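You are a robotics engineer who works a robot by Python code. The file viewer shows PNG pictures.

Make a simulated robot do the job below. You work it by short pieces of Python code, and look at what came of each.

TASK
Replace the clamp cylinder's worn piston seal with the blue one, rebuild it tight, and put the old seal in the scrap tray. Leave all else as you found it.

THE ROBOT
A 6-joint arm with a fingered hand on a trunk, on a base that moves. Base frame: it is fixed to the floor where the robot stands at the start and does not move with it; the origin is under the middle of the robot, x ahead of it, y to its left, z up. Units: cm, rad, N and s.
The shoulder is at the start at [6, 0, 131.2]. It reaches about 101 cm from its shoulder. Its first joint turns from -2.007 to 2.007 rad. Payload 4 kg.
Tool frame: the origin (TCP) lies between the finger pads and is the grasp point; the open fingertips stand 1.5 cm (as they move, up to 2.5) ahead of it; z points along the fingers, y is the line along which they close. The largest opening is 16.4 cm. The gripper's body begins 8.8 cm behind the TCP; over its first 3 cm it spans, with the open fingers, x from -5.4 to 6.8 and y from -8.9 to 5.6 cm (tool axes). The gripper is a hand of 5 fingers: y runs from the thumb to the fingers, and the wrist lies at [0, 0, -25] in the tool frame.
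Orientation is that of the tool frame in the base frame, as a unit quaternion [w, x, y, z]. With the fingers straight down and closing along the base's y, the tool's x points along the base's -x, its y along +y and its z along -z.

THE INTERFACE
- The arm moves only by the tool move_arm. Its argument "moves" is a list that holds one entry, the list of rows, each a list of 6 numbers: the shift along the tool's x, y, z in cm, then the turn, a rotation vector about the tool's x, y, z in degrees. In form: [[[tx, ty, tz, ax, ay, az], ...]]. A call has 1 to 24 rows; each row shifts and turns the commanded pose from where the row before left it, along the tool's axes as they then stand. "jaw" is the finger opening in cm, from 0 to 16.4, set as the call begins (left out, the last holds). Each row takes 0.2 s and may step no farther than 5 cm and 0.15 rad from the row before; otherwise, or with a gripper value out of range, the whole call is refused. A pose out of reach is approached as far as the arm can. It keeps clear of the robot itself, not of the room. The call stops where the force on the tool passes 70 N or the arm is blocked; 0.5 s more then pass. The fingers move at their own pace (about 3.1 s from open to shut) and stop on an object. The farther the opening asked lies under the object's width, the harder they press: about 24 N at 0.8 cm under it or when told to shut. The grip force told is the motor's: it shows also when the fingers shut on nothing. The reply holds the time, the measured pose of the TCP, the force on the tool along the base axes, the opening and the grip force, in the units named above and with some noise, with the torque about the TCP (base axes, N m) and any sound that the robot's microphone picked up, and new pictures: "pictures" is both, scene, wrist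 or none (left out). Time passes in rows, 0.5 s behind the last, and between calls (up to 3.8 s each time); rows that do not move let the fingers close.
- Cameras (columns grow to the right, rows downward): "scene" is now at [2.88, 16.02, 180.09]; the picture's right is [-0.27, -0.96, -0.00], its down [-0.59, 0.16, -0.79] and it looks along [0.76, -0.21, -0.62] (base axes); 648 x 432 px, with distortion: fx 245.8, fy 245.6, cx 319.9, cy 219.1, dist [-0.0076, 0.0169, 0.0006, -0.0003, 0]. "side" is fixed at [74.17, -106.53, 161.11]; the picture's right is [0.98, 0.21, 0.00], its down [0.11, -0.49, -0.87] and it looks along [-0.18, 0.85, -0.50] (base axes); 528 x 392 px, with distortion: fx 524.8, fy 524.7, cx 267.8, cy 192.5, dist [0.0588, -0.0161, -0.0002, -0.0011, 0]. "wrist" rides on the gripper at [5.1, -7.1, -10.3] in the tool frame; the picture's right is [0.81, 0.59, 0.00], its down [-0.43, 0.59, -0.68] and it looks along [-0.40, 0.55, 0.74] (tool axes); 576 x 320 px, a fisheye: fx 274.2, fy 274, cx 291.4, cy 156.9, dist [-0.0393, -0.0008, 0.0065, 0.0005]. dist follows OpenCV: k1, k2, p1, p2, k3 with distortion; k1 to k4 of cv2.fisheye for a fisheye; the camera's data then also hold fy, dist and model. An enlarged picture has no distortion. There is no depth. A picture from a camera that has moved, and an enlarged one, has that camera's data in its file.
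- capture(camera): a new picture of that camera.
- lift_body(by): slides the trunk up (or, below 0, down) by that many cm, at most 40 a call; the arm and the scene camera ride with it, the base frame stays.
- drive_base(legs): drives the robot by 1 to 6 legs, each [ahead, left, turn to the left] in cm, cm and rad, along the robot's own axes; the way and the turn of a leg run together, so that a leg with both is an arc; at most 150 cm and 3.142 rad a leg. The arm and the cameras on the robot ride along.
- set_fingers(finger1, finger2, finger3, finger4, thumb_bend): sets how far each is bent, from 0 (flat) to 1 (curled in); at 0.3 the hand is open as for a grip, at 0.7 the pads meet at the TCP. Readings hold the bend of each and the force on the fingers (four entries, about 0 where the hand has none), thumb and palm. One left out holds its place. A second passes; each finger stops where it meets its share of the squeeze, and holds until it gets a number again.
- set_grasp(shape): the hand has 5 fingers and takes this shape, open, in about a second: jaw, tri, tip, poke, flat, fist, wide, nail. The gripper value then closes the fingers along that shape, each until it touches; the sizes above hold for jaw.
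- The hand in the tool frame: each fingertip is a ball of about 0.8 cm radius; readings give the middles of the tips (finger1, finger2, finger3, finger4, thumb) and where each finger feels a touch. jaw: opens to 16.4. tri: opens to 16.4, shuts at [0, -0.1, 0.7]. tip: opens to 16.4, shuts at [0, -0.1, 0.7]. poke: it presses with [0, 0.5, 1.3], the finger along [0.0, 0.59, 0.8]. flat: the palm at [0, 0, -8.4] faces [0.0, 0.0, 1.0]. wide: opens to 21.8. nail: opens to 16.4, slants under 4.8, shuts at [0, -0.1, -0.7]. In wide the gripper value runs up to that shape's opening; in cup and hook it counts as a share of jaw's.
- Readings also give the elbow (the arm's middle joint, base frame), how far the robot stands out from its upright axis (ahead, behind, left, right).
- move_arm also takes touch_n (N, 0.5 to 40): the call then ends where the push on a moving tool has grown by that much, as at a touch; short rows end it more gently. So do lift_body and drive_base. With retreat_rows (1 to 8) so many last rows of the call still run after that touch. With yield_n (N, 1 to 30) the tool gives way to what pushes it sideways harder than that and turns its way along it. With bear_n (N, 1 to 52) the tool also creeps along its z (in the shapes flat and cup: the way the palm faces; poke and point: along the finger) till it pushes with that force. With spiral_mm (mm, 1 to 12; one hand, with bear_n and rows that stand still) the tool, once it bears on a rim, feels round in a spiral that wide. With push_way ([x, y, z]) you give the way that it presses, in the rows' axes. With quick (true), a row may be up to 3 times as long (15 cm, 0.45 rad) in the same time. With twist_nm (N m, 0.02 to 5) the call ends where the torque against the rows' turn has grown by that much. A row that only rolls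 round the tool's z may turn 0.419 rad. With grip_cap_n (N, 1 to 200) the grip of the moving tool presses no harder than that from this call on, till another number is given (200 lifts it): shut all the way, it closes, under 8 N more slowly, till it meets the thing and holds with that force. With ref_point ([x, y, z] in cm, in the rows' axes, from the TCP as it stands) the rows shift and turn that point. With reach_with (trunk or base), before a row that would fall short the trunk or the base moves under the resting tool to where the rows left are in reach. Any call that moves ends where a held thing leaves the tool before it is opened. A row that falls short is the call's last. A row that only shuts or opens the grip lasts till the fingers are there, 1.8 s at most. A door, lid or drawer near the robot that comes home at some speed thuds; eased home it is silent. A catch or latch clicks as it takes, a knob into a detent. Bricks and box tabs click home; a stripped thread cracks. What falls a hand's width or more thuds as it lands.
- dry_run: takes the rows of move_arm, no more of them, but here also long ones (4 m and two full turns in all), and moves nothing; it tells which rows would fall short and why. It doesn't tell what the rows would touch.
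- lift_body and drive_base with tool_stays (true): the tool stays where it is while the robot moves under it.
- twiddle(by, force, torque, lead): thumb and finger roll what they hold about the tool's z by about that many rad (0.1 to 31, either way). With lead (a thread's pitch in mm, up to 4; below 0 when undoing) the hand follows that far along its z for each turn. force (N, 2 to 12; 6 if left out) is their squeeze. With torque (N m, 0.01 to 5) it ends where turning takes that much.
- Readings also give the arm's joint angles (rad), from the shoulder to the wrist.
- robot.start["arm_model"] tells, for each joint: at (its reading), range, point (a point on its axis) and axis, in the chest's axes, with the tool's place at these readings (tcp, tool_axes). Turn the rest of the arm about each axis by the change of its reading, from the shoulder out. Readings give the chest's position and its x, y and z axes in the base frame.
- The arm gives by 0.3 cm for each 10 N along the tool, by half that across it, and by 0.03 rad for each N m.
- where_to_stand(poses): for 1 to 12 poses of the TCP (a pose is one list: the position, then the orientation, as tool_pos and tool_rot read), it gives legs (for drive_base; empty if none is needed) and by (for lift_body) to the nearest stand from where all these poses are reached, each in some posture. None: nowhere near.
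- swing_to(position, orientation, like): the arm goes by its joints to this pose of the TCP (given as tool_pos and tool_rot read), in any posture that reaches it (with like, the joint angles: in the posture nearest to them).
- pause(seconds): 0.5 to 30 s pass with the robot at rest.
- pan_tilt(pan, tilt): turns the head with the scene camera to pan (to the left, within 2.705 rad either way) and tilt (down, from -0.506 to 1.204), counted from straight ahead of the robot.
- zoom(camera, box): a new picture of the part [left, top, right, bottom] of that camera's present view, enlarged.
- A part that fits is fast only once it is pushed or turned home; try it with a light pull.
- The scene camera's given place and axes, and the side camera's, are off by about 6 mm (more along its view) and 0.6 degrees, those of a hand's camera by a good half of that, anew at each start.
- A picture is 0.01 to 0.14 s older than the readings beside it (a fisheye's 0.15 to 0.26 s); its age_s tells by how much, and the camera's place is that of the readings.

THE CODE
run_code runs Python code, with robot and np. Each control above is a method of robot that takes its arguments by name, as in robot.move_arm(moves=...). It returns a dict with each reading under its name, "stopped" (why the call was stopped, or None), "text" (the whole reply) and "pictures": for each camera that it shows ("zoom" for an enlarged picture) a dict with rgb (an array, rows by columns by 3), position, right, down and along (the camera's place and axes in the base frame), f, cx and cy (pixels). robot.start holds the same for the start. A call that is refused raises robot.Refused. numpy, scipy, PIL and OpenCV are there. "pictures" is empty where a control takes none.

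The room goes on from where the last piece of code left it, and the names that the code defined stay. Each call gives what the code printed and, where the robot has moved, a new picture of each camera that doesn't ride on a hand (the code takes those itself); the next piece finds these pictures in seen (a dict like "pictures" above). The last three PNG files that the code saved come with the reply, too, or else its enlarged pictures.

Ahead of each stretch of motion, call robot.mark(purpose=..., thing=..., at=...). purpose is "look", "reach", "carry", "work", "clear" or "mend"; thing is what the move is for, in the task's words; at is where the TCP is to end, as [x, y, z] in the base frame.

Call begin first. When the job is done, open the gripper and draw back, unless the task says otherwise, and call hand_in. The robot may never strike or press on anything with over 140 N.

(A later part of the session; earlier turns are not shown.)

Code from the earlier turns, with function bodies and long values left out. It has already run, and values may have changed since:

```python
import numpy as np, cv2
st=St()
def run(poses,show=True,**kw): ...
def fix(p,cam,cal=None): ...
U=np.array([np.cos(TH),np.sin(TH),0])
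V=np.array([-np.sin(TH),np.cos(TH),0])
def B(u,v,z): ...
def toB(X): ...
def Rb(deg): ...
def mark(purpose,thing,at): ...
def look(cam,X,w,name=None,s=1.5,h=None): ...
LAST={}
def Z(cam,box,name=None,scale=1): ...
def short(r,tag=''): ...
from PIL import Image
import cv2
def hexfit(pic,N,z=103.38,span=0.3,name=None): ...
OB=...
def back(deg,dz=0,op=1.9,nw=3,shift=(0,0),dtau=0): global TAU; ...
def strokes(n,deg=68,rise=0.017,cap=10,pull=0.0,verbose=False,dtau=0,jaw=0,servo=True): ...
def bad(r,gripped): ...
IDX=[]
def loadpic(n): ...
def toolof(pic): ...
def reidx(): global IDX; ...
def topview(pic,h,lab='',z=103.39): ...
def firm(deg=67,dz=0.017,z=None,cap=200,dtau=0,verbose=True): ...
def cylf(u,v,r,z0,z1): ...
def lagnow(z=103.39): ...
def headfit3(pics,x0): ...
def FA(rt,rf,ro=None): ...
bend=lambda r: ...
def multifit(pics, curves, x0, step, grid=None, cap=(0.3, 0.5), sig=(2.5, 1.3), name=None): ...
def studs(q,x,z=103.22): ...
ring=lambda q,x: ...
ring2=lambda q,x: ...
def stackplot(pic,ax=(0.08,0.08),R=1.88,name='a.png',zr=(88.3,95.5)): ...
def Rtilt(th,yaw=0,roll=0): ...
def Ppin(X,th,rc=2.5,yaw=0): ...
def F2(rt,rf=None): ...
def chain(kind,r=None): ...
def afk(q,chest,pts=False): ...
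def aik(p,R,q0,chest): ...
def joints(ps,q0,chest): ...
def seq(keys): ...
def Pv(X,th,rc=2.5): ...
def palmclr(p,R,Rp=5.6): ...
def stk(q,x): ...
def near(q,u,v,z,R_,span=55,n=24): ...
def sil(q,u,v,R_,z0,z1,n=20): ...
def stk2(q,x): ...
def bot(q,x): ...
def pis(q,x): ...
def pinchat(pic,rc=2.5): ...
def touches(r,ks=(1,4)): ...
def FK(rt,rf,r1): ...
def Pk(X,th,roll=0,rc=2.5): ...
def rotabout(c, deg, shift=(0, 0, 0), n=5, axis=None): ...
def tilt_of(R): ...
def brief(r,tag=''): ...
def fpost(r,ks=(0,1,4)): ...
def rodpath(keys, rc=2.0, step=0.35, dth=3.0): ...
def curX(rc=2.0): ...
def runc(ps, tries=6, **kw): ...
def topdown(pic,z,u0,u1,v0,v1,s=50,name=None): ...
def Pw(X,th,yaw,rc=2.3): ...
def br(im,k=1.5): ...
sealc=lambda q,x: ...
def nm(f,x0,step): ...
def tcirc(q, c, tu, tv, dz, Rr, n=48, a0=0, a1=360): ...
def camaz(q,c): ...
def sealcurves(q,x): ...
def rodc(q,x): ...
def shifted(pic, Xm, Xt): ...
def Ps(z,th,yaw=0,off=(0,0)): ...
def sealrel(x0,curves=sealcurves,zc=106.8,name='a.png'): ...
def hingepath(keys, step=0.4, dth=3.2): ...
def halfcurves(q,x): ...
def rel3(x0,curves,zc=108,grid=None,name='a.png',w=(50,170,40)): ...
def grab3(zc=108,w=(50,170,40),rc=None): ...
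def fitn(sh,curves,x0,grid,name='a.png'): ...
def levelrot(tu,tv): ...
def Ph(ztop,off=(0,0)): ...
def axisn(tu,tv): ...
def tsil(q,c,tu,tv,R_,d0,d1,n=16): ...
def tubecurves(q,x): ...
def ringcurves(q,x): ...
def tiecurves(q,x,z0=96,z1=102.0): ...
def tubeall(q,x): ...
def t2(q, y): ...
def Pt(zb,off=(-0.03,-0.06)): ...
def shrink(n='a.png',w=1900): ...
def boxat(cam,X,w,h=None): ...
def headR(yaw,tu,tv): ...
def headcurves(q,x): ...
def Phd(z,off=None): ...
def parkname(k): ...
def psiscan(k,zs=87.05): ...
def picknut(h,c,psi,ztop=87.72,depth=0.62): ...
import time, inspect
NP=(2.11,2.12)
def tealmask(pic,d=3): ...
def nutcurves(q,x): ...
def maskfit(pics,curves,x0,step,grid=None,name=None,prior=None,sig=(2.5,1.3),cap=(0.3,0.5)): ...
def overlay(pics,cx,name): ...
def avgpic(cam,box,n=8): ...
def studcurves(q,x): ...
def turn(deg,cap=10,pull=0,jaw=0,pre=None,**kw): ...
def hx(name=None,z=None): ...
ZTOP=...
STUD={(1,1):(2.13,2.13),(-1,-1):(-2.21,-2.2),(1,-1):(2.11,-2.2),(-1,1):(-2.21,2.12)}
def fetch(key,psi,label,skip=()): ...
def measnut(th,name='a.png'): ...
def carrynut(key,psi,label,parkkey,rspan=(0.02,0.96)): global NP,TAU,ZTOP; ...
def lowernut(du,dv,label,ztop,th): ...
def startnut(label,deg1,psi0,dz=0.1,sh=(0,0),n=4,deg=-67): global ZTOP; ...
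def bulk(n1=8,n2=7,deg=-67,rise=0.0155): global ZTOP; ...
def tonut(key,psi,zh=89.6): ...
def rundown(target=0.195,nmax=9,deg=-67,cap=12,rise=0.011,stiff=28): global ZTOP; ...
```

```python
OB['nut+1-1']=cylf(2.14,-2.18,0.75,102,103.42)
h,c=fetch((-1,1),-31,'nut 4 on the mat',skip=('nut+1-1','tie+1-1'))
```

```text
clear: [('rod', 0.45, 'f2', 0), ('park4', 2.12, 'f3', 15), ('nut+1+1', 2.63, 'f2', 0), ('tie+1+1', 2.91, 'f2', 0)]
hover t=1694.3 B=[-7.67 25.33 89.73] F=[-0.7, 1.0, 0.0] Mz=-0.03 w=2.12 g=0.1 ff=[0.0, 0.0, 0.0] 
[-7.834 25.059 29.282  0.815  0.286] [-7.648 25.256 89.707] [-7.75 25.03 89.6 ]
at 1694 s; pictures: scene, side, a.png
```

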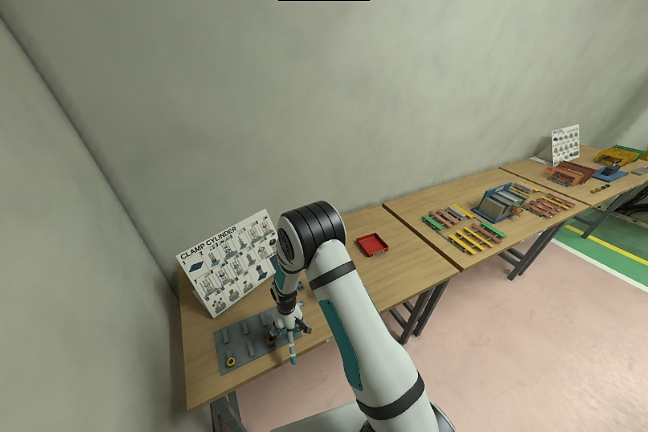

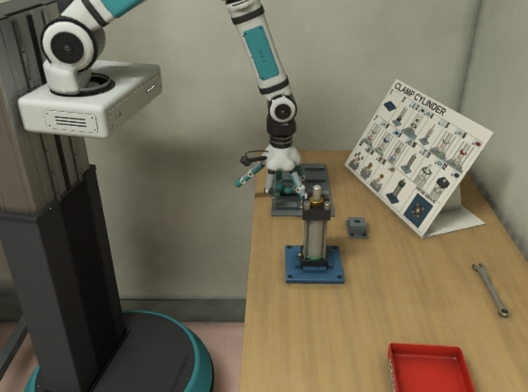

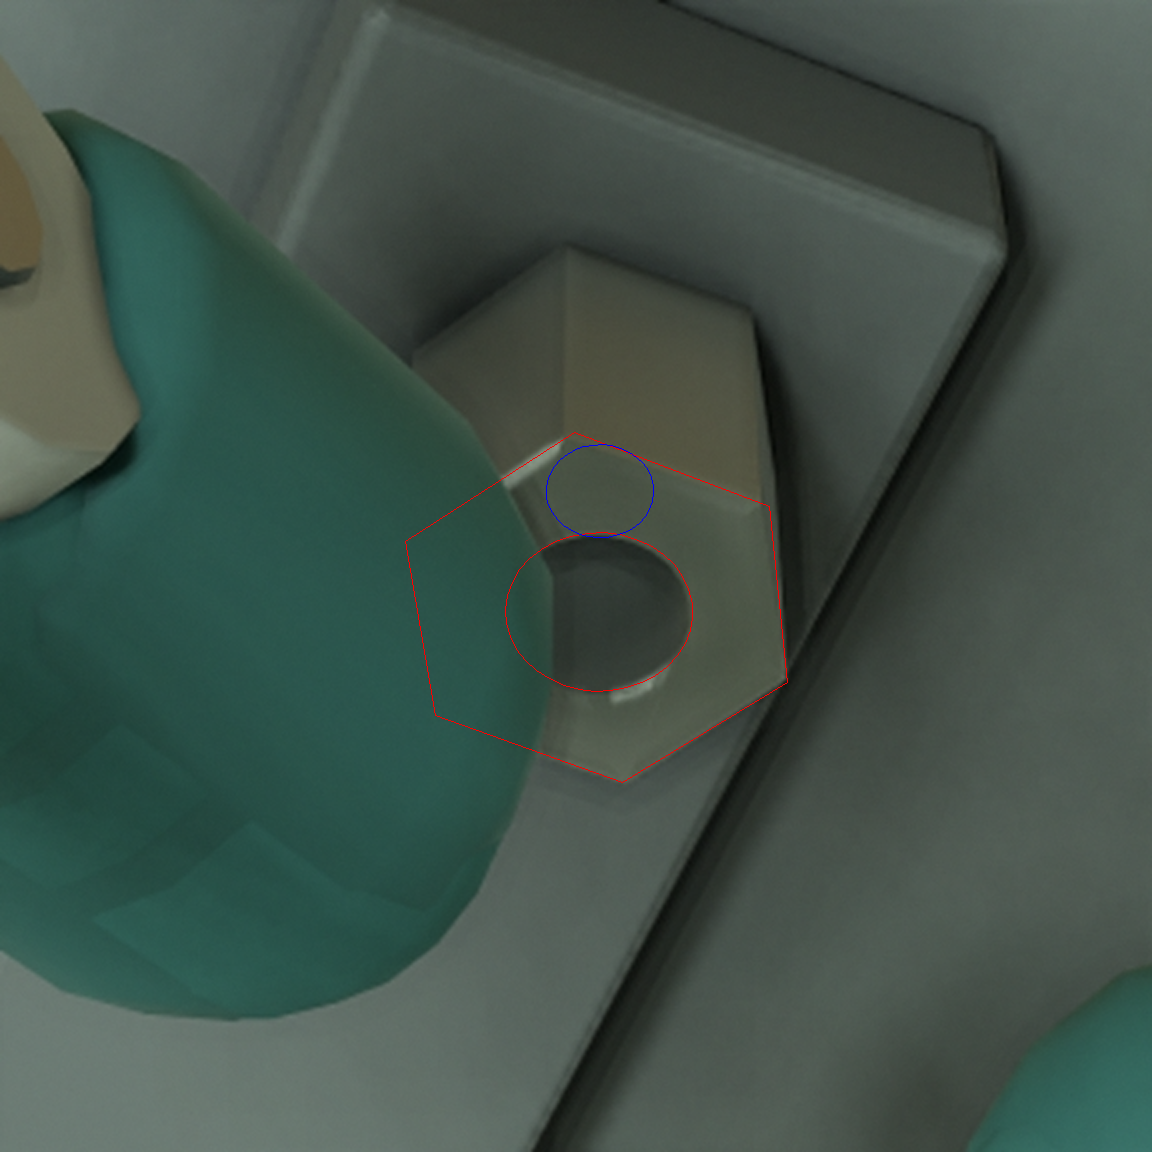

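```python
r=picknut(h,c,-30.7,ztop=87.69,depth=0.58)
if 0.9<r['grip_width']<1.25 and min(r['finger forces'][i] for i in (1,2,4))>3:
    r=carrynut((-1,1),3,'nut 4 to its tie rod',(-1,1),rspan=(0.1,0.9))
    if r: xn,S=measnut(3)
```

```text
down t=1695.9 B=[-7.81 25.05 86.97] F=[0.3, 0.2, 0.6] Mz=-0.01 w=2.12 g=0.2 ff=[0.0, 0.0, 0.0] 
grip t=1697.5 B=[-7.81 25.06 86.97] F=[0.4, 0.6, -0.4] Mz=-0.03 w=1.08 g=9.9 ff=[5.4, 4.9, 8.0] 
     |2: F5.4 tip[-7.94 26.43 87.79] c[-7.84 25.71 87.76] |3: F4.9 tip[-6.5  25.53 87.77] c[-7.22 25.49 87.79] |5: F8.0 tip[-8.42 23.99 87.79] c[-8.24 24.44 87.83]
  clear: [('rod', 0.67, 'f5', 13), ('nut-1-1', 2.5, 'f5', 13), ('tie-1+1', 2.61, 'f3', 13), ('old', 2.73, 'f2', 0), ('tie-1-1', 2.77, 'f5', 13), ('bush', 2.9, 'f5', 13)]
15
hover t=1701.1 B=[ -2.25   2.16 105.76] F=[0.7, -0.4, -0.4] Mz=-0.01 w=1.06 g=9.8 ff=[6.0, 5.3, 7.8] 
     |2: F6.0 tip[ -3.13   3.22 106.58] c[ -2.63   2.71 106.52] |3: F5.3 tip[ -1.43   3.27 106.56] c[ -1.99   2.94 106.54] |5: F7.8 tip[ -2.18   0.92 106.57] c[ -2.27   1.41 106.53]
tcp [ -2.06   2.27 105.58] cmd [ -2.21   2.12 105.8 ] nut [ -1.871   2.508 106.034   2.735   0.212  -0.369] 0.207
stud wrist (array([-1.929,  2.229]), np.float64(0.3))
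stud side (array([-2.099,  2.136]), np.float64(0.343))
stud scene (array([-2.495,  2.366]), np.float64(0.304))
at 1701 s; pictures: scene, side, a.png, b.png
```

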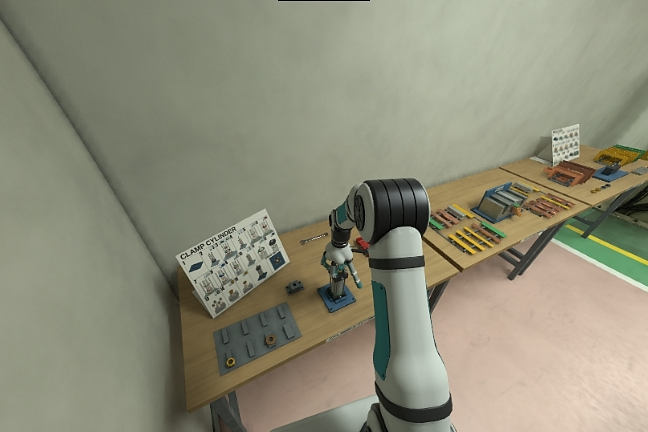

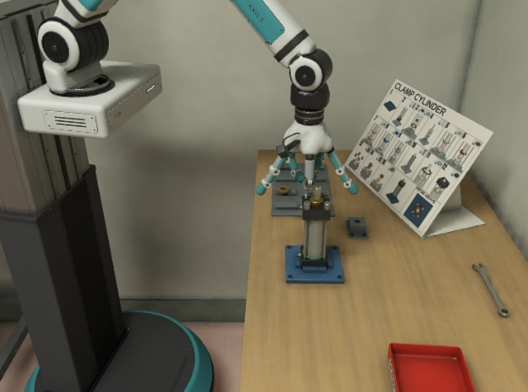

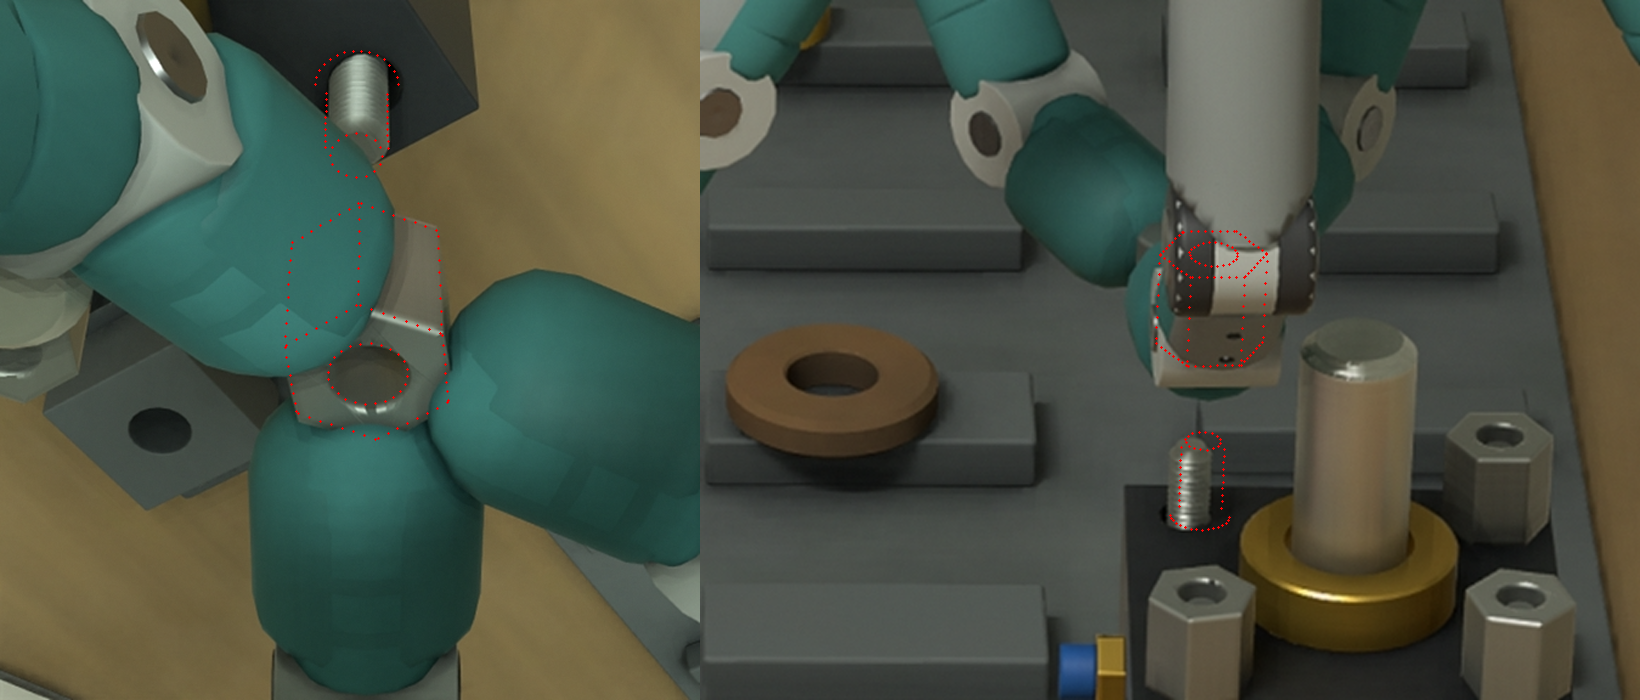

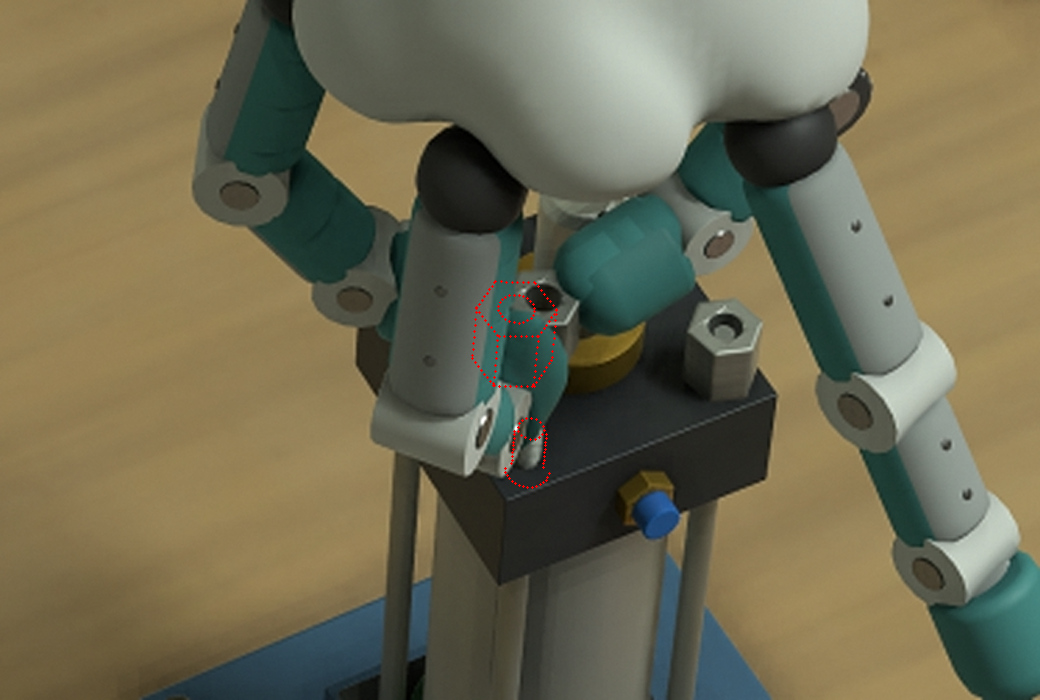

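```python
c3=LAST['scene']; q=fix(c3,'scene'); k=700/c3['rgb'].shape[0]
def bp(q,px,z):
    d=np.array(q['along'])+np.array(q['right'])*(px[0]-q['cx'])/q['f']+np.array(q['down'])*(px[1]-q['cy'])/q['f']; o=np.array(q['position']); return toB(o+d*(z-o[2])/d[2]).round(2)
print('held',bp(q,(np.array([543,298])+0.5)/k-0.5,106.47),'fitted',bp(q,(np.array([725,326])+0.5)/k-0.5,103.44))
cw=LAST['wrist']; qw=fix(cw,'wrist'); kw=700/cw['rgb'].shape[0]; t=toB(toolof(cw)[0])
print('hole',bp(qw,(np.array([369,376])+0.5)/kw-0.5,t[2]+0.7)-t,'stud top',bp(qw,(np.array([363,142])+0.5)/kw-0.5,t[2]-2.56)-t,'base',bp(qw,(np.array([360,84])+0.5)/kw-0.5,t[2]-3.78)-t)
```

```text
held [ -2.18   2.14 106.47] fitted [ -2.18  -2.09 103.44]
hole [0.08  0.09  0.704] stud top [ 0.06  -0.03  -2.556] base [ 0.15   0.05  -3.776]
at 1701 s; pictures: none, as the robot has not moved
```

```python
r=lowernut(0.01,0.0,'nut 4 onto its tie rod',106.45,3)
```

```text
down t=1703.2 B=[ -2.13   2.14 103.73] F=[1.3, 0.2, 0.2] Mz=-0.02 w=0.94 g=9.3 ff=[4.5, 4.6, 6.2] stopped in row 7: the force on the tool changed by as much as was asked; the commanded pose now lies on the row's line, as far along as the tool got
     |2: F4.5 tip[ -2.86   3.1  104.46] c[ -2.48   2.74 103.97] |3: F4.6 tip[ -1.48   3.1  104.53] c[ -1.89   2.8  103.85] |5: F6.2 tip[ -2.06   0.91 104.54] c[ -2.09   1.41 103.87]
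tcp [ -2.264   2.167 103.702] nut [ -2.126   2.423 104.11    4.532  -0.116   1.454] 0.221
at 1703 s; pictures: scene, side, a.png
```

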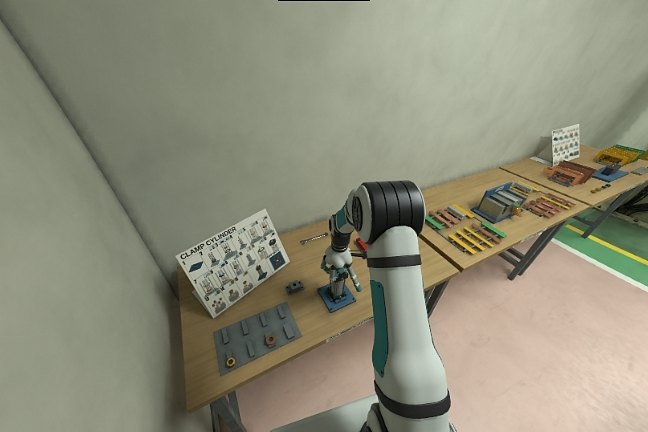

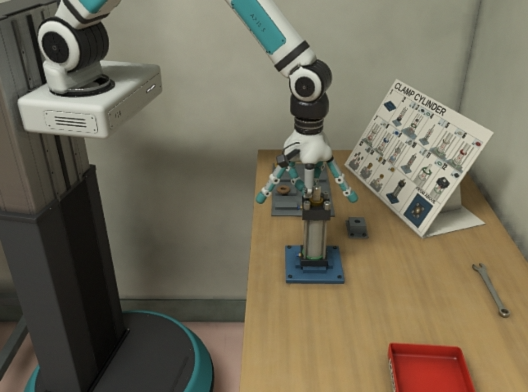

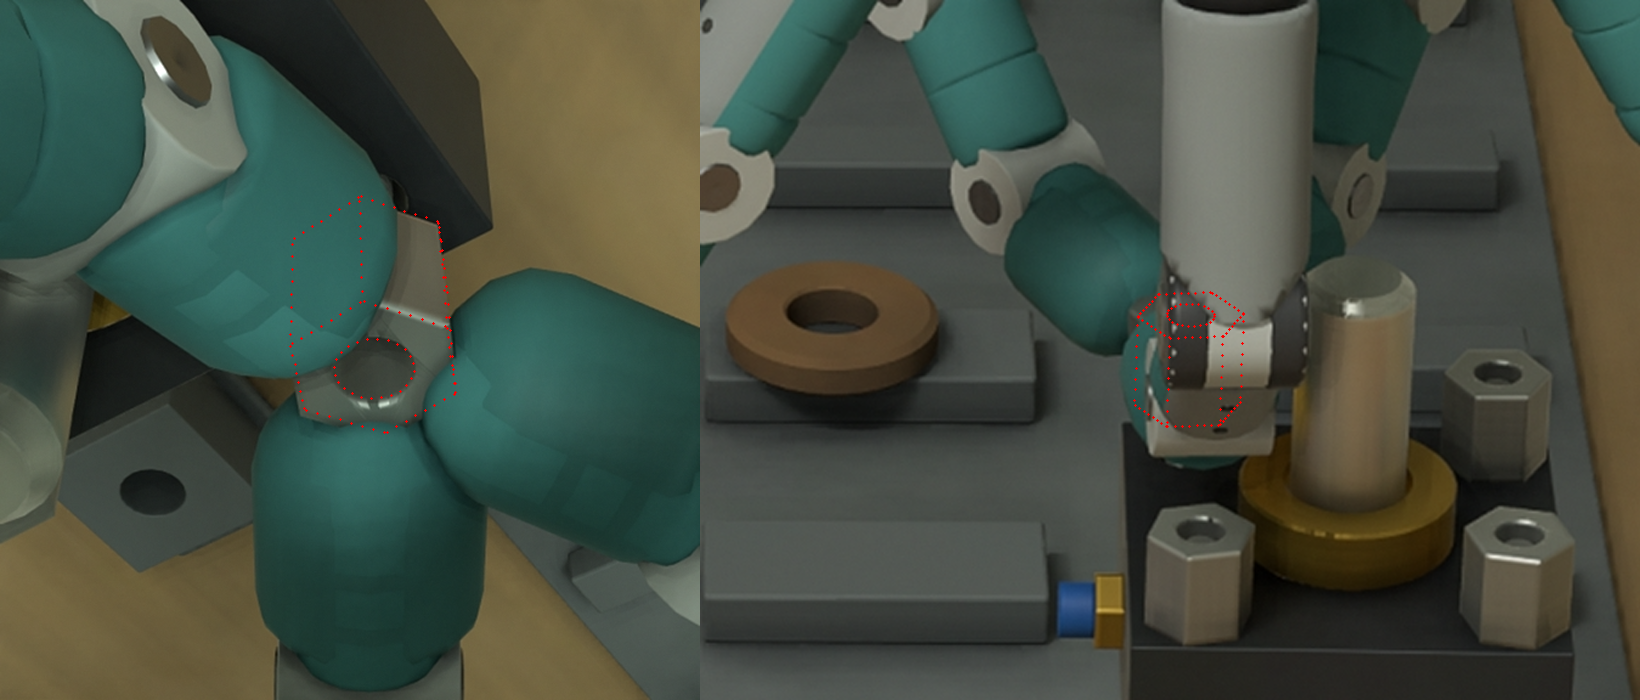

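```python
p1=st.cp+0.0*U-0.04*V; R=st.cR.copy()
r=run([(p1-[0,0,z],R) for z in (0.12,0.27,0.42,0.55,0.66)],touch_n=4.5,show=False); short(r,'down'); touches(r,(1,2,4))
c=Z('wrist',[235,90,345,200],'a.png',1); c3=look('scene',B(NP[0],NP[1],103.5),40,'b.png',1.2)
```

```text
down t=1704.5 B=[ -2.19   2.28 103.11] F=[2.1, 0.8, -0.1] Mz=0.01 w=0.87 g=9.5 ff=[4.7, 4.3, 6.2] 
     |2: F4.7 tip[ -2.99   3.2  103.88] c[ -2.63   2.81 103.51] |3: F4.3 tip[ -1.54   3.23 103.91] c[ -1.75   3.06 103.35] |5: F6.2 tip[ -2.12   1.04 103.92] c[ -2.21   1.51 103.4 ]
at 1705 s; pictures: scene, side, a.png, b.png
```

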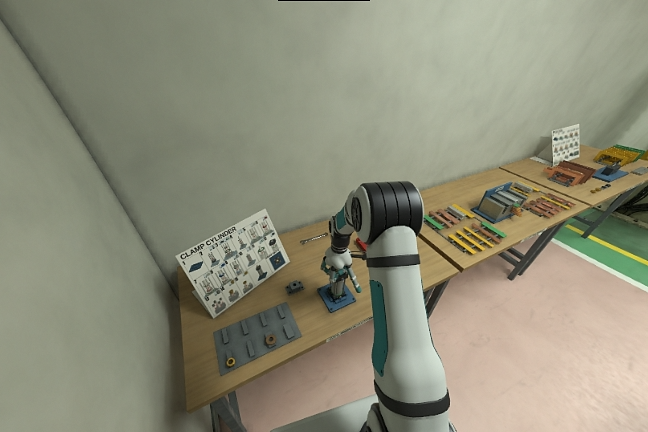

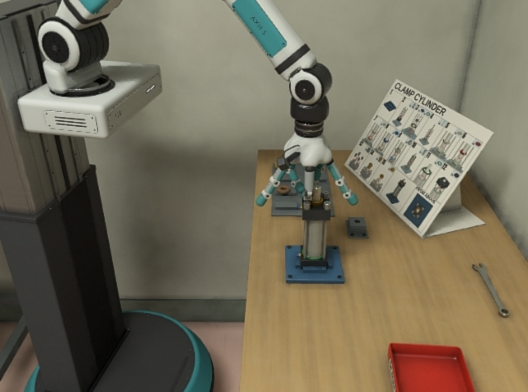

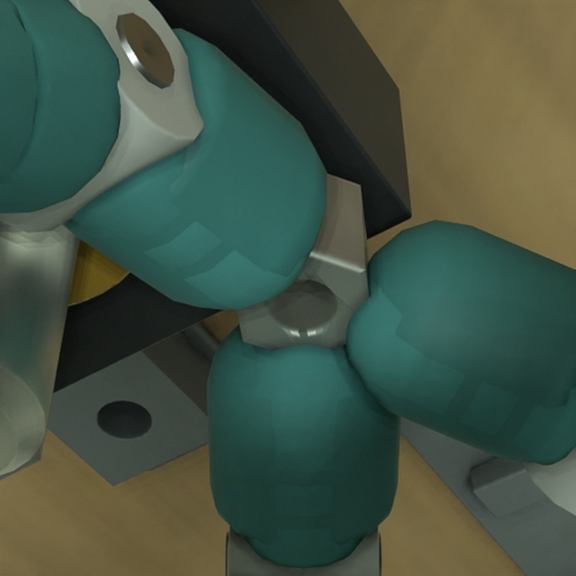

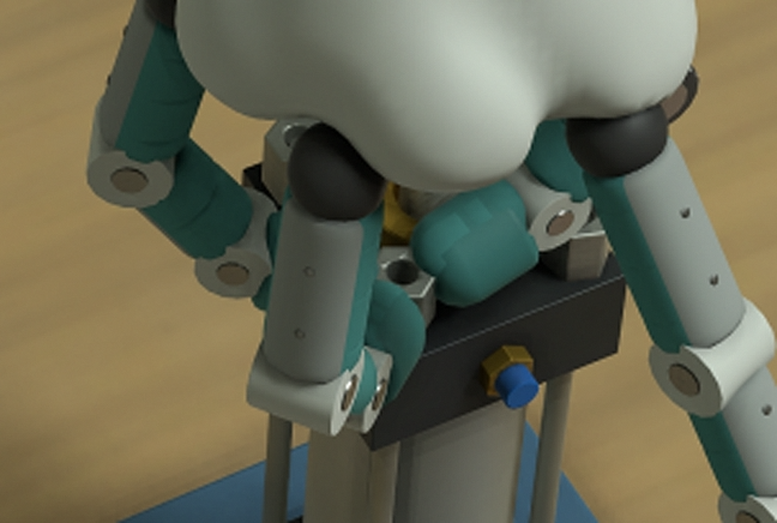

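```python
ok=startnut('nut 4: screw on',-62,6,dz=0.32,sh=(0.03,0.0))
```

```text
turn t=1705.7 B=[ -2.16   2.28 103.12] F=[0.5, 0.4, -1.0] Mz=0.01 w=0.87 g=9.7 ff=[4.2, 6.4, 5.7] 
      |2: F4.2 r1.23 l0.02 z-0.71 (in0.52 lat-0.01 dn0.39) |3: F6.4 r1.16 l0.01 z-0.80 (in0.35 lat-0.07 dn0.62) |5: F5.7 r1.23 l-0.01 z-0.82 (in0.50 lat0.18 dn0.76)
back t=1707.5 B=[ -2.19   2.18 103.31] F=[0.3, -0.3, 0.5] Mz=0.0 w=1.83 g=0.1 ff=[0.0, 0.0, 0.0] 
   nut [-2.168  2.156  2.617  0.545  0.48 ] tcp [ -2.19   2.2  103.3 ] psi 6.0
turn t=1709.0 B=[ -2.17   2.22 103.4 ] F=[-0.2, 0.3, 2.3] Mz=-0.03 w=1.0 g=11.8 ff=[5.8, 6.7, 8.9] 
turn t=1712.2 B=[ -2.11   2.15 103.39] F=[0.3, 1.0, 0.7] Mz=0.01 w=0.91 g=10.7 ff=[5.6, 5.5, 8.1] 
turn t=1715.4 B=[ -2.16   2.17 103.39] F=[0.2, 1.3, 1.2] Mz=0.02 w=0.84 g=10.6 ff=[5.7, 7.0, 9.2] 
turn t=1718.5 B=[ -2.18   2.14 103.28] F=[0.0, -0.4, -0.3] Mz=0.0 w=0.99 g=11.3 ff=[5.3, 6.2, 8.3] 
 4 strokes, t=1720.2 Mz mean 0.000 F mean [0.1 0.6 1. ] cp [ -2.09   2.13 103.29] tau 2.0
   nut [-2.075  2.094  0.441  0.475  0.457] tcp [ -2.14   2.12 103.24] psi 6.0
at 1720 s; pictures: scene, side, a.png
```

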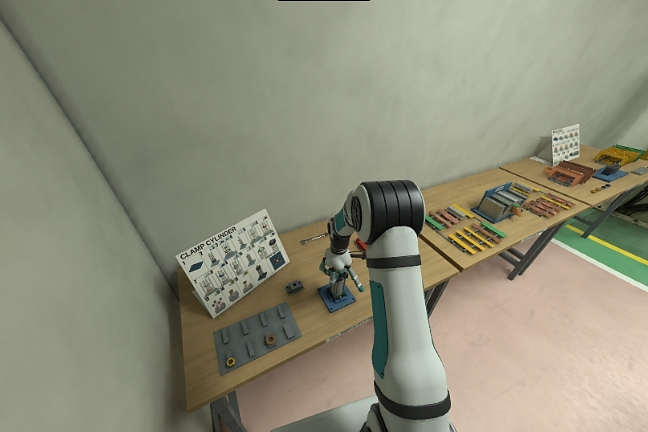

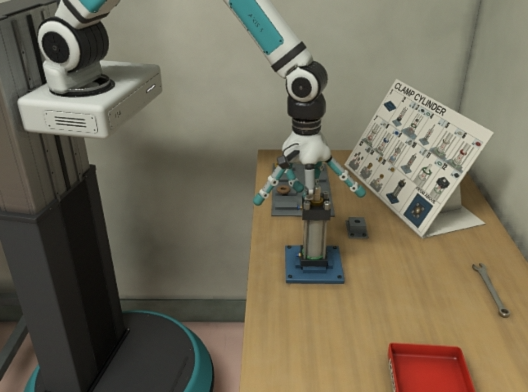

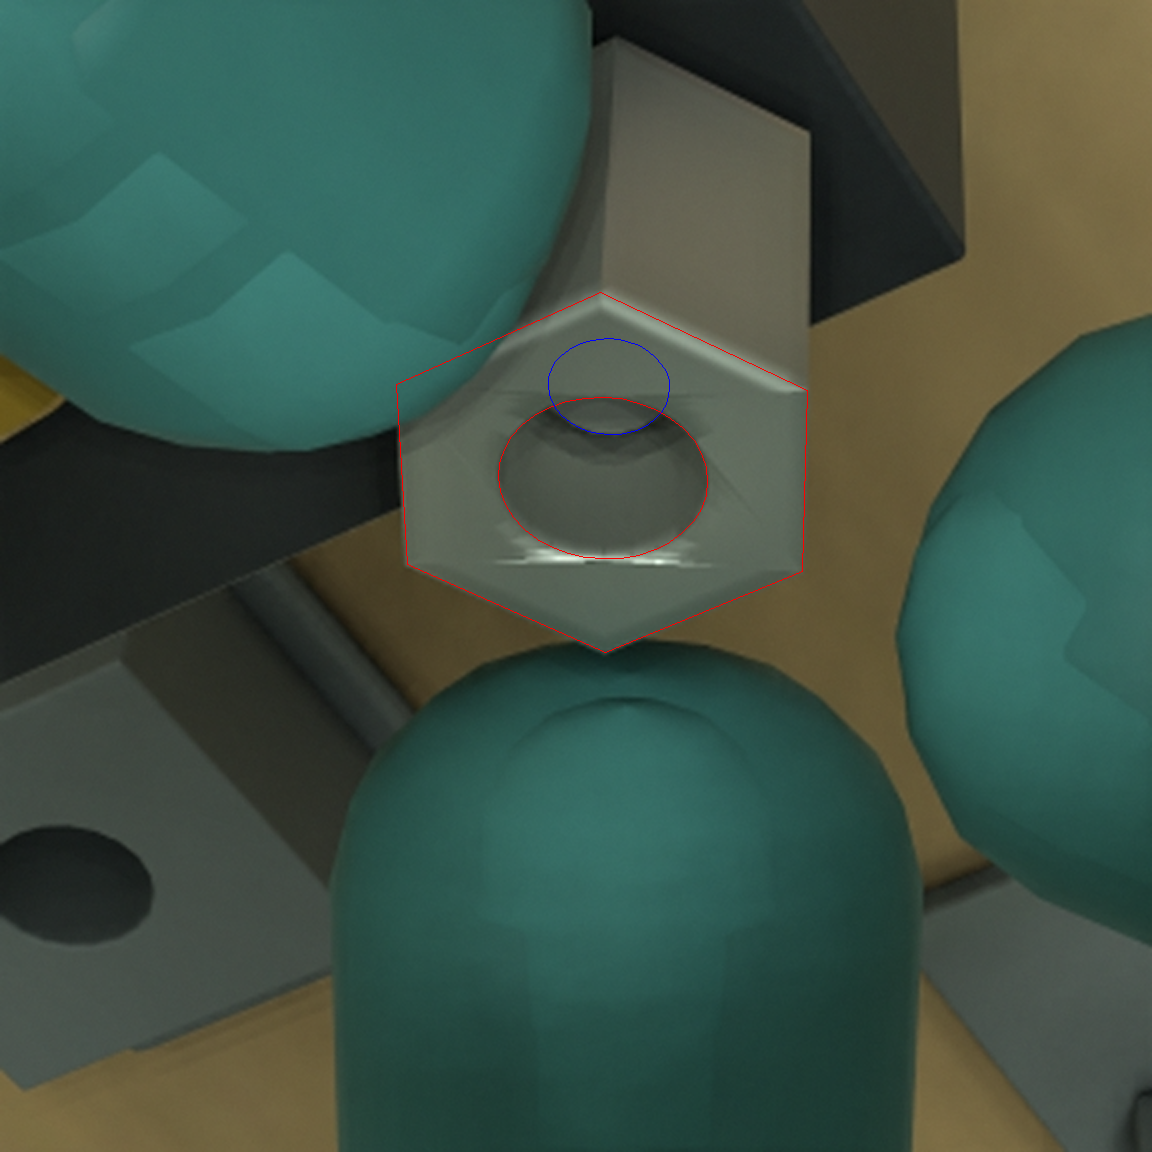

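```python
if bulk(7,7,rise=0.016) and st.h[3]<0.4: rundown(0.16,8,rise=0.008)
```

```text
7 strokes, t=1742.9 Mz mean 0.011 F mean [ 0.1 -0.2  0.6] cp [ -2.08   2.12 103.17] tau 2.0
   nut [-2.157  2.021 27.637  0.36   0.478] tcp [ -2.13   2.03 103.02] psi 6.0
 7 strokes, t=1765.7 Mz mean 0.023 F mean [ 0.3  0.6 -0. ] cp [ -2.05   2.16 103.06] tau 2.0
   nut [-2.237  2.25  -0.507  0.26   0.43 ] tcp [ -2.22   2.31 102.96] psi 6.0
!! back 0 t=1769.0 B=[ -2.06   2.11 103.03] F=[0.8, -0.9, 1.7] Mz=0.0 w=1.84 g=0.0 ff=[0.0, 0.1, 1.9] 
      |5: F1.9 r1.72 l0.06 z-0.67 (in-0.24 lat-0.44 dn0.69)
at 1769 s; pictures: scene, side, 2316_zoom.png, 2331_zoom.png
```

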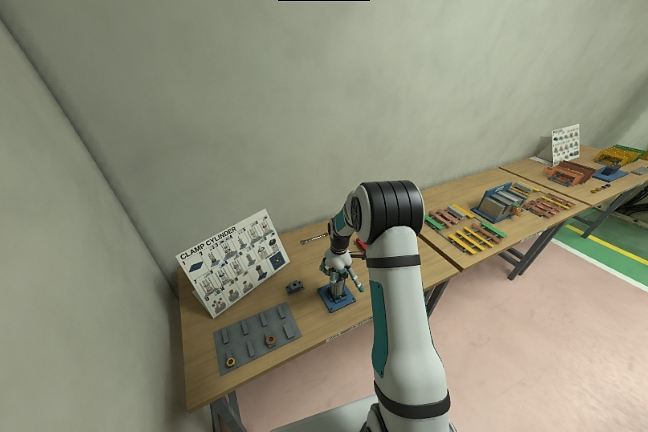

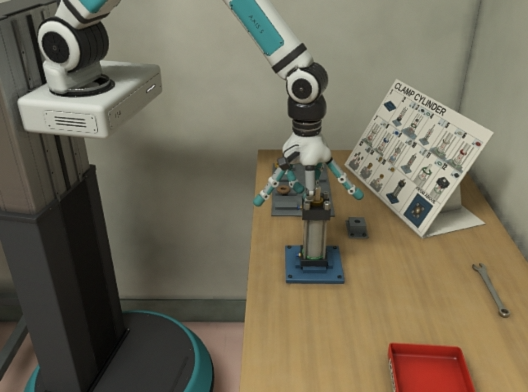

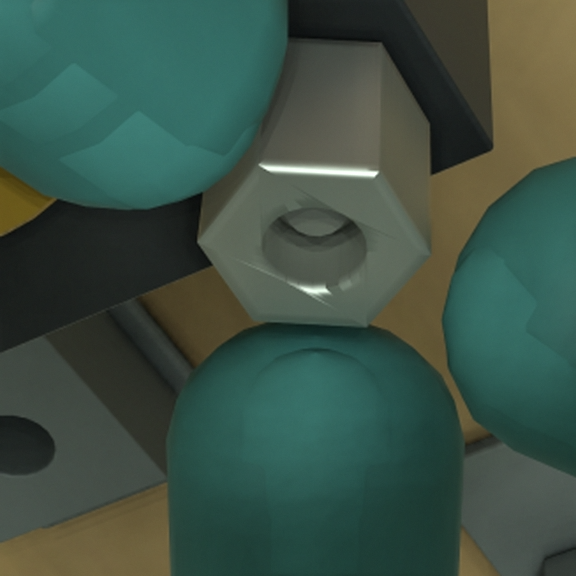

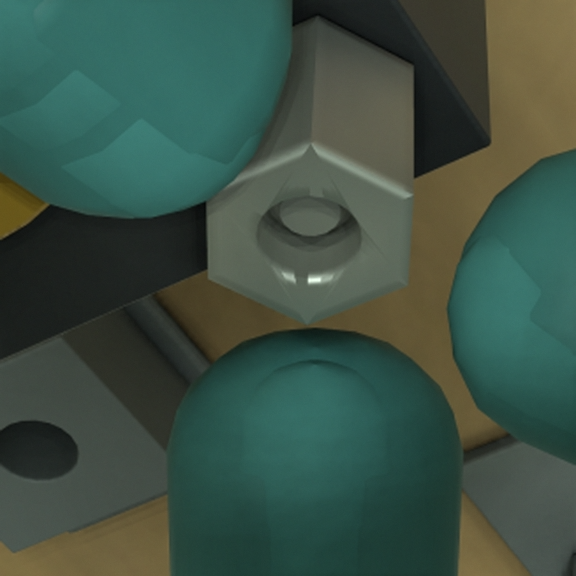

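```python
hx()
r=turn(-68,12,pre=(-0.04,0.02,0.03)); short(r,'turn')
if not bad(r,True):
    r=back(64); short(r,'back')
    if not bad(r,False): hx(); rundown(0.16,7,deg=-64,rise=0.006)
```

```text
nut [-2.191  2.023 -1.706  0.245  0.411] tcp [ -2.17   2.07 103.01] psi 6.0
turn t=1770.5 B=[ -2.1    2.15 103.04] F=[0.4, -0.2, -0.2] Mz=-0.01 w=0.93 g=12.4 ff=[5.2, 6.5, 8.6] 
back t=1772.2 B=[ -2.15   2.24 102.94] F=[-0.1, 0.2, 0.5] Mz=0.0 w=1.98 g=0.0 ff=[0.1, 0.1, 0.0] 
   nut [-2.125  2.087 -1.151  0.225  0.438] tcp [ -2.15   2.17 102.97] psi 2.0
 1 strokes, t=1775.4 Mz mean 0.030 F mean [-0.4  0.2  2.7] cp [ -2.1    2.19 103.08] tau 2.0
   nut [-2.138  2.351  0.794  0.215  0.392] tcp [ -2.28   2.37 103.03] psi 2.0
   turned 58
 1 strokes, t=1778.7 Mz mean 0.020 F mean [0.3 1.2 3.8] cp [ -2.1    2.2  103.07] tau 2.0
   nut [ -2.165   2.237 -25.011   0.21    0.402] tcp [ -2.26   2.28 102.95] psi 2.0
   turned 26
at 1779 s; pictures: scene, side, a.png
```

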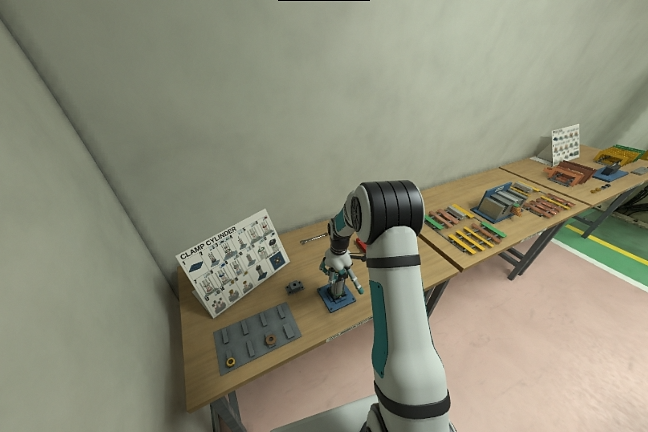

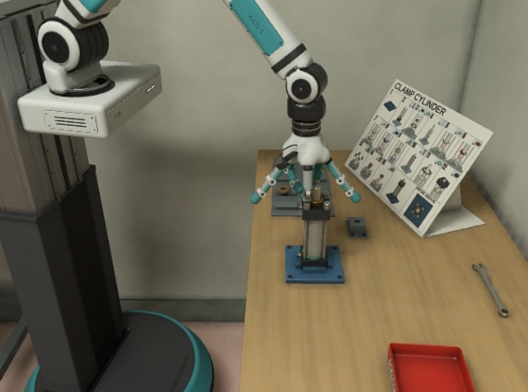

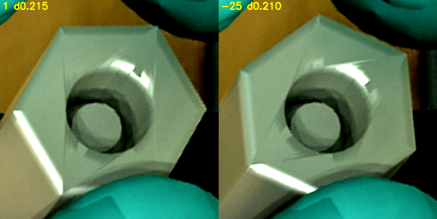

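```python
mark('work','nut 4: tighten',st.cp); ZTOP=103.42; TV=[]
for i in range(2):
    a0=st.h[2]; h=firm(-64,dz=0.006)
    if h is None: break
    st.h=h; TV.append(st.tv); print('   turned %.0f'%((a0-h[2]+3)%60-3))
Image.fromarray(np.hstack(TV)).save('a.png')
```

```text
turn t=1780.7 B=[ -2.18   2.23 103.04] F=[1.9, 0.3, 1.7] Mz=0.08 w=0.83 g=23.7 ff=[14.1, 14.4, 21.0] 
      |2: F14.1 r1.15 l-0.12 z-0.75 (in0.52 lat0.39 dn0.53) |3: F14.4 r1.24 l-0.16 z-0.70 (in0.54 lat0.28 dn0.60) |5: F21.0 r1.18 l-0.03 z-0.81 (in0.46 lat-0.21 dn0.59)
    nut [ -2.201   2.16  -15.383   0.195   0.437] nut-tcp [ 0.08 -0.01]
   turned 50
turn t=1784.3 B=[ -2.09   2.29 103.  ] F=[-0.9, -3.3, 3.3] Mz=0.18 w=0.85 g=23.9 ff=[14.1, 12.4, 23.8] 
      |2: F14.1 r1.26 l-0.27 z-0.78 (in0.55 lat0.30 dn0.68) |3: F12.4 r1.32 l-0.27 z-0.79 (in0.61 lat0.04 dn0.58) |5: F23.8 r1.14 l-0.04 z-0.78 (in0.47 lat0.24 dn0.67)
    nut [-2.155  2.165  5.109  0.19   0.463] nut-tcp [ 0.06 -0.04]
   turned 40
at 1787 s; pictures: scene, side, a.png
```

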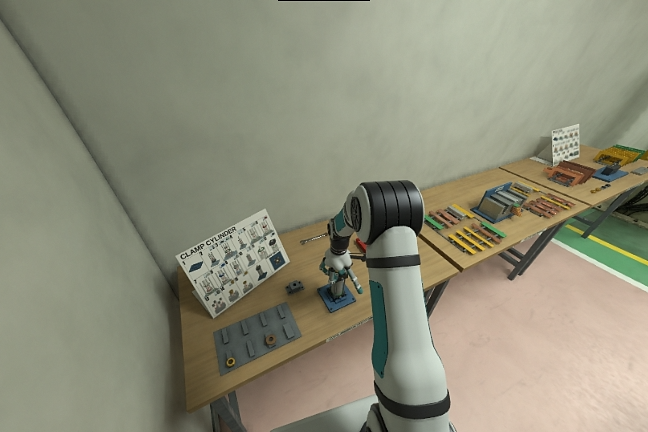

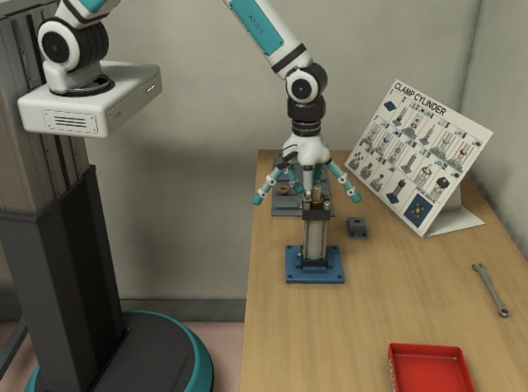

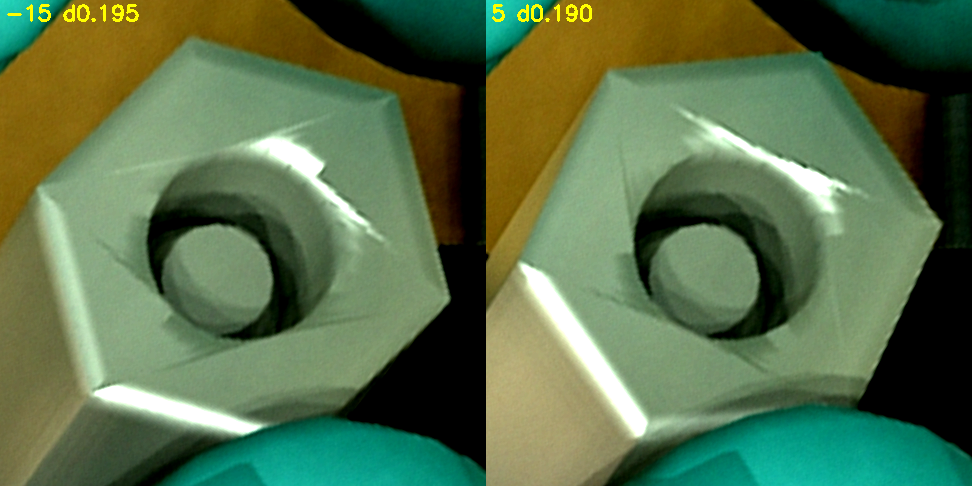

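```python
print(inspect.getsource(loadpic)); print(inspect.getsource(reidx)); reidx(); print(type(IDX),len(IDX)); 
ks=list(IDX)[:3] if isinstance(IDX,dict) else IDX[:3]; print(ks); print(IDX[ks[0]] if isinstance(IDX,dict) else '')
```

```text
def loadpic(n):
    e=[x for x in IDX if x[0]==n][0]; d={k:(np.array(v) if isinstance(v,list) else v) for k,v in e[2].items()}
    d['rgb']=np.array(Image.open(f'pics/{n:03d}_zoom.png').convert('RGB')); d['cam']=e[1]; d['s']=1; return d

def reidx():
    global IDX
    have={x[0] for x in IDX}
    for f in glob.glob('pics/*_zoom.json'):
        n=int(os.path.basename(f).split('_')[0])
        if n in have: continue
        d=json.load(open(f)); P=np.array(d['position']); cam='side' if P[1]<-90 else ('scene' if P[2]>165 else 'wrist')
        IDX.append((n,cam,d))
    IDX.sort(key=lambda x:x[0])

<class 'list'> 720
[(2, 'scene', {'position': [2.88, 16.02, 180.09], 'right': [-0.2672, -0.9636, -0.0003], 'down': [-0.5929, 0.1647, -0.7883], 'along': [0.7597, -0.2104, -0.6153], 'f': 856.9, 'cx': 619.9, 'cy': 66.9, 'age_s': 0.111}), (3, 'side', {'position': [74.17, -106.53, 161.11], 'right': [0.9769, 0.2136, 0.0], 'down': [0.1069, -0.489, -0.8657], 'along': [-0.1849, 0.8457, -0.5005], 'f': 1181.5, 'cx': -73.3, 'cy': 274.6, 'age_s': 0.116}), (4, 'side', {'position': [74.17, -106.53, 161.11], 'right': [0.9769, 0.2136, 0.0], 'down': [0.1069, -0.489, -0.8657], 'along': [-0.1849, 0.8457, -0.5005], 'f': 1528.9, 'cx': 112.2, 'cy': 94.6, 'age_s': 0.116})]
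at 1787 s; pictures: none, as the robot has not moved
```

```python
f0=st.c['f'] if hasattr(st,'c') else None; print(f0)
groups={k:[] for k in STUD}
for n,cam,d in IDX:
    if cam!='wrist' or n>1500: continue
    p,R=toolof(d); t=toB(p)
    if t[2]>104.5 or t[2]<102 or abs(abs(t[0])-2.15)>0.6 or abs(abs(t[1])-2.15)>0.6: continue
    M=Rb(0).T@R; groups[(int(np.sign(t[0])),int(np.sign(t[1])))].append((n,round(d['f']),round(float(-np.degrees(np.arctan2(M[1,0],M[0,0])))),round(float(tilt_of(R)))))
for k,v in groups.items(): print(k,len(v),v[:22])
```

```text
2148.8
code325:7: RuntimeWarning: invalid value encountered in arccos
  def tilt_of(R): return np.degrees(np.arccos(-R[2,2]))
Traceback (most recent call last):
  File "code449", line 7, in <module>
    M=Rb(0).T@R; groups[(int(np.sign(t[0])),int(np.sign(t[1])))].append((n,round(d['f']),round(float(-np.degrees(np.arctan2(M[1,0],M[0,0])))),round(float(tilt_of(R)))))
                                                                                                                                              ~~~~~^^^^^^^^^^^^^^^^^^^
ValueError: cannot convert float NaN to integer
at 1787 s; pictures: none, as the robot has not moved
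```

```python
def tilt_of(R): return np.degrees(np.arccos(np.clip(-R[2,2],-1,1)))
groups={k:[] for k in STUD}
for n,cam,d in IDX:
    if cam!='wrist' or n>1500: continue
    p,R=toolof(d); t=toB(p)
    if t[2]>104.5 or t[2]<102 or abs(abs(t[0])-2.15)>0.6 or abs(abs(t[1])-2.15)>0.6: continue
    M=Rb(0).T@R; groups[(int(np.sign(t[0])),int(np.sign(t[1])))].append((n,round(d['f']),round(float(-np.degrees(np.arctan2(M[1,0],M[0,0])))),round(float(tilt_of(R)))))
for k,v in groups.items(): print(k,len(v),v[:22])
```

```text
(1, 1) 55 [(181, 908, 5, 0), (186, 908, 56, 0), (190, 2149, 56, 0), (210, 908, 2, 0), (216, 2149, 2, 0), (223, 908, 48, 0), (228, 908, 15, 0), (231, 2149, 15, 0), (236, 2149, 2, 0), (239, 2149, 2, 0), (242, 2149, 2, 0), (244, 908, 2, 0), (249, 2149, 2, 0), (261, 908, 57, 1), (293, 908, -122, 1), (310, 908, -124, 0), (314, 908, -124, 0), (349, 908, -101, 0), (353, 2149, -101, 0), (360, 908, -162, 1), (366, 908, -162, 1), (371, 908, -138, 1)]
(-1, -1) 14 [(558, 1046, -166, 15), (561, 2149, 173, 15), (566, 908, -117, 15), (569, 2149, 173, 15), (572, 908, -117, 15), (574, 2149, 173, 15), (578, 908, -114, 15), (580, 908, -107, 15), (583, 908, -103, 15), (585, 2149, 169, 15), (591, 2149, 173, 15), (594, 2149, -117, 15), (619, 2149, 173, 12), (649, 2149, 173, 8)]
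(1, -1) 97 [(664, 1229, -79, 15), (668, 908, -46, 15), (670, 908, -23, 15), (672, 2149, -98, 15), (674, 908, -98, 15), (677, 908, -25, 15), (680, 2149, -98, 15), (684, 908, -25, 15), (686, 2149, -95, 15), (690, 908, -25, 15), (692, 2149, -95, 15), (699, 908, -41, 15), (704, 908, -25, 15), (707, 2149, -91, 15), (715, 908, -41, 15), (719, 908, -24, 15), (721, 2149, -96, 15), (734, 908, -31, 15), (737, 2149, -93, 15), (738, 1046, -93, 15), (739, 2149, -93, 15), (744, 908, -25, 15)]
(-1, 1) 60 [(124, 908, -9, 1), (138, 908, -53, 0), (140, 908, -48, 1), (851, 2149, 99, 15), (852, 908, 99, 15), (854, 2149, 99, 15), (855, 2149, 99, 15), (856, 2149, 99, 15), (866, 908, 152, 15), (868, 2149, 99, 15), (873, 908, 146, 15), (875, 2149, 99, 15), (882, 2149, 150, 15), (883, 908, 150, 15), (1195, 2149, -55, 10), (1197, 1907, -55, 10), (1198, 1907, -55, 10), (1200, 2149, -63, 11), (1203, 2149, -47, 11), (1205, 2149, -37, 11), (1208, 2149, -19, 11), (1216, 2149, -29, 11)]
at 1787 s; pictures: none, as the robot has not moved
```

```python
TV=[]
for n,key in ((190,(1,1)),(216,(1,1)),(561,(-1,-1)),(672,(1,-1)),(851,(-1,1)),(854,(-1,1)),(1195,(-1,1)),(1200,(-1,1))):
    p=loadpic(n); h=hexfit(p,STUD[key],103.38,span=0.3); print(n,key,h); TV.append(topview(p,h,f'{n} {h[2]:.0f} d{h[3]:.3f}',103.38))
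Image.fromarray(np.vstack([np.hstack(TV[:4]),np.hstack(TV[4:])])).save('a.png')
```

```text
190 (1, 1) [  2.164   2.085 -14.836   0.17    0.22 ]
216 (1, 1) [  2.128   2.033 -11.726   0.16    0.415]
561 (-1, -1) [-2.034 -2.015  2.157  0.155  0.469]
672 (1, -1) [ 2.057 -1.993  6.124  0.175  0.563]
851 (-1, 1) [-1.966  2.115 -1.28   0.16   0.577]
854 (-1, 1) [-1.966  2.117 -1.078  0.16   0.577]
1195 (-1, 1) [-2.456  2.081  5.002  0.16   0.369]
1200 (-1, 1) [-2.008  2.083  1.276  0.155  0.524]
at 1787 s; pictures: a.png
```

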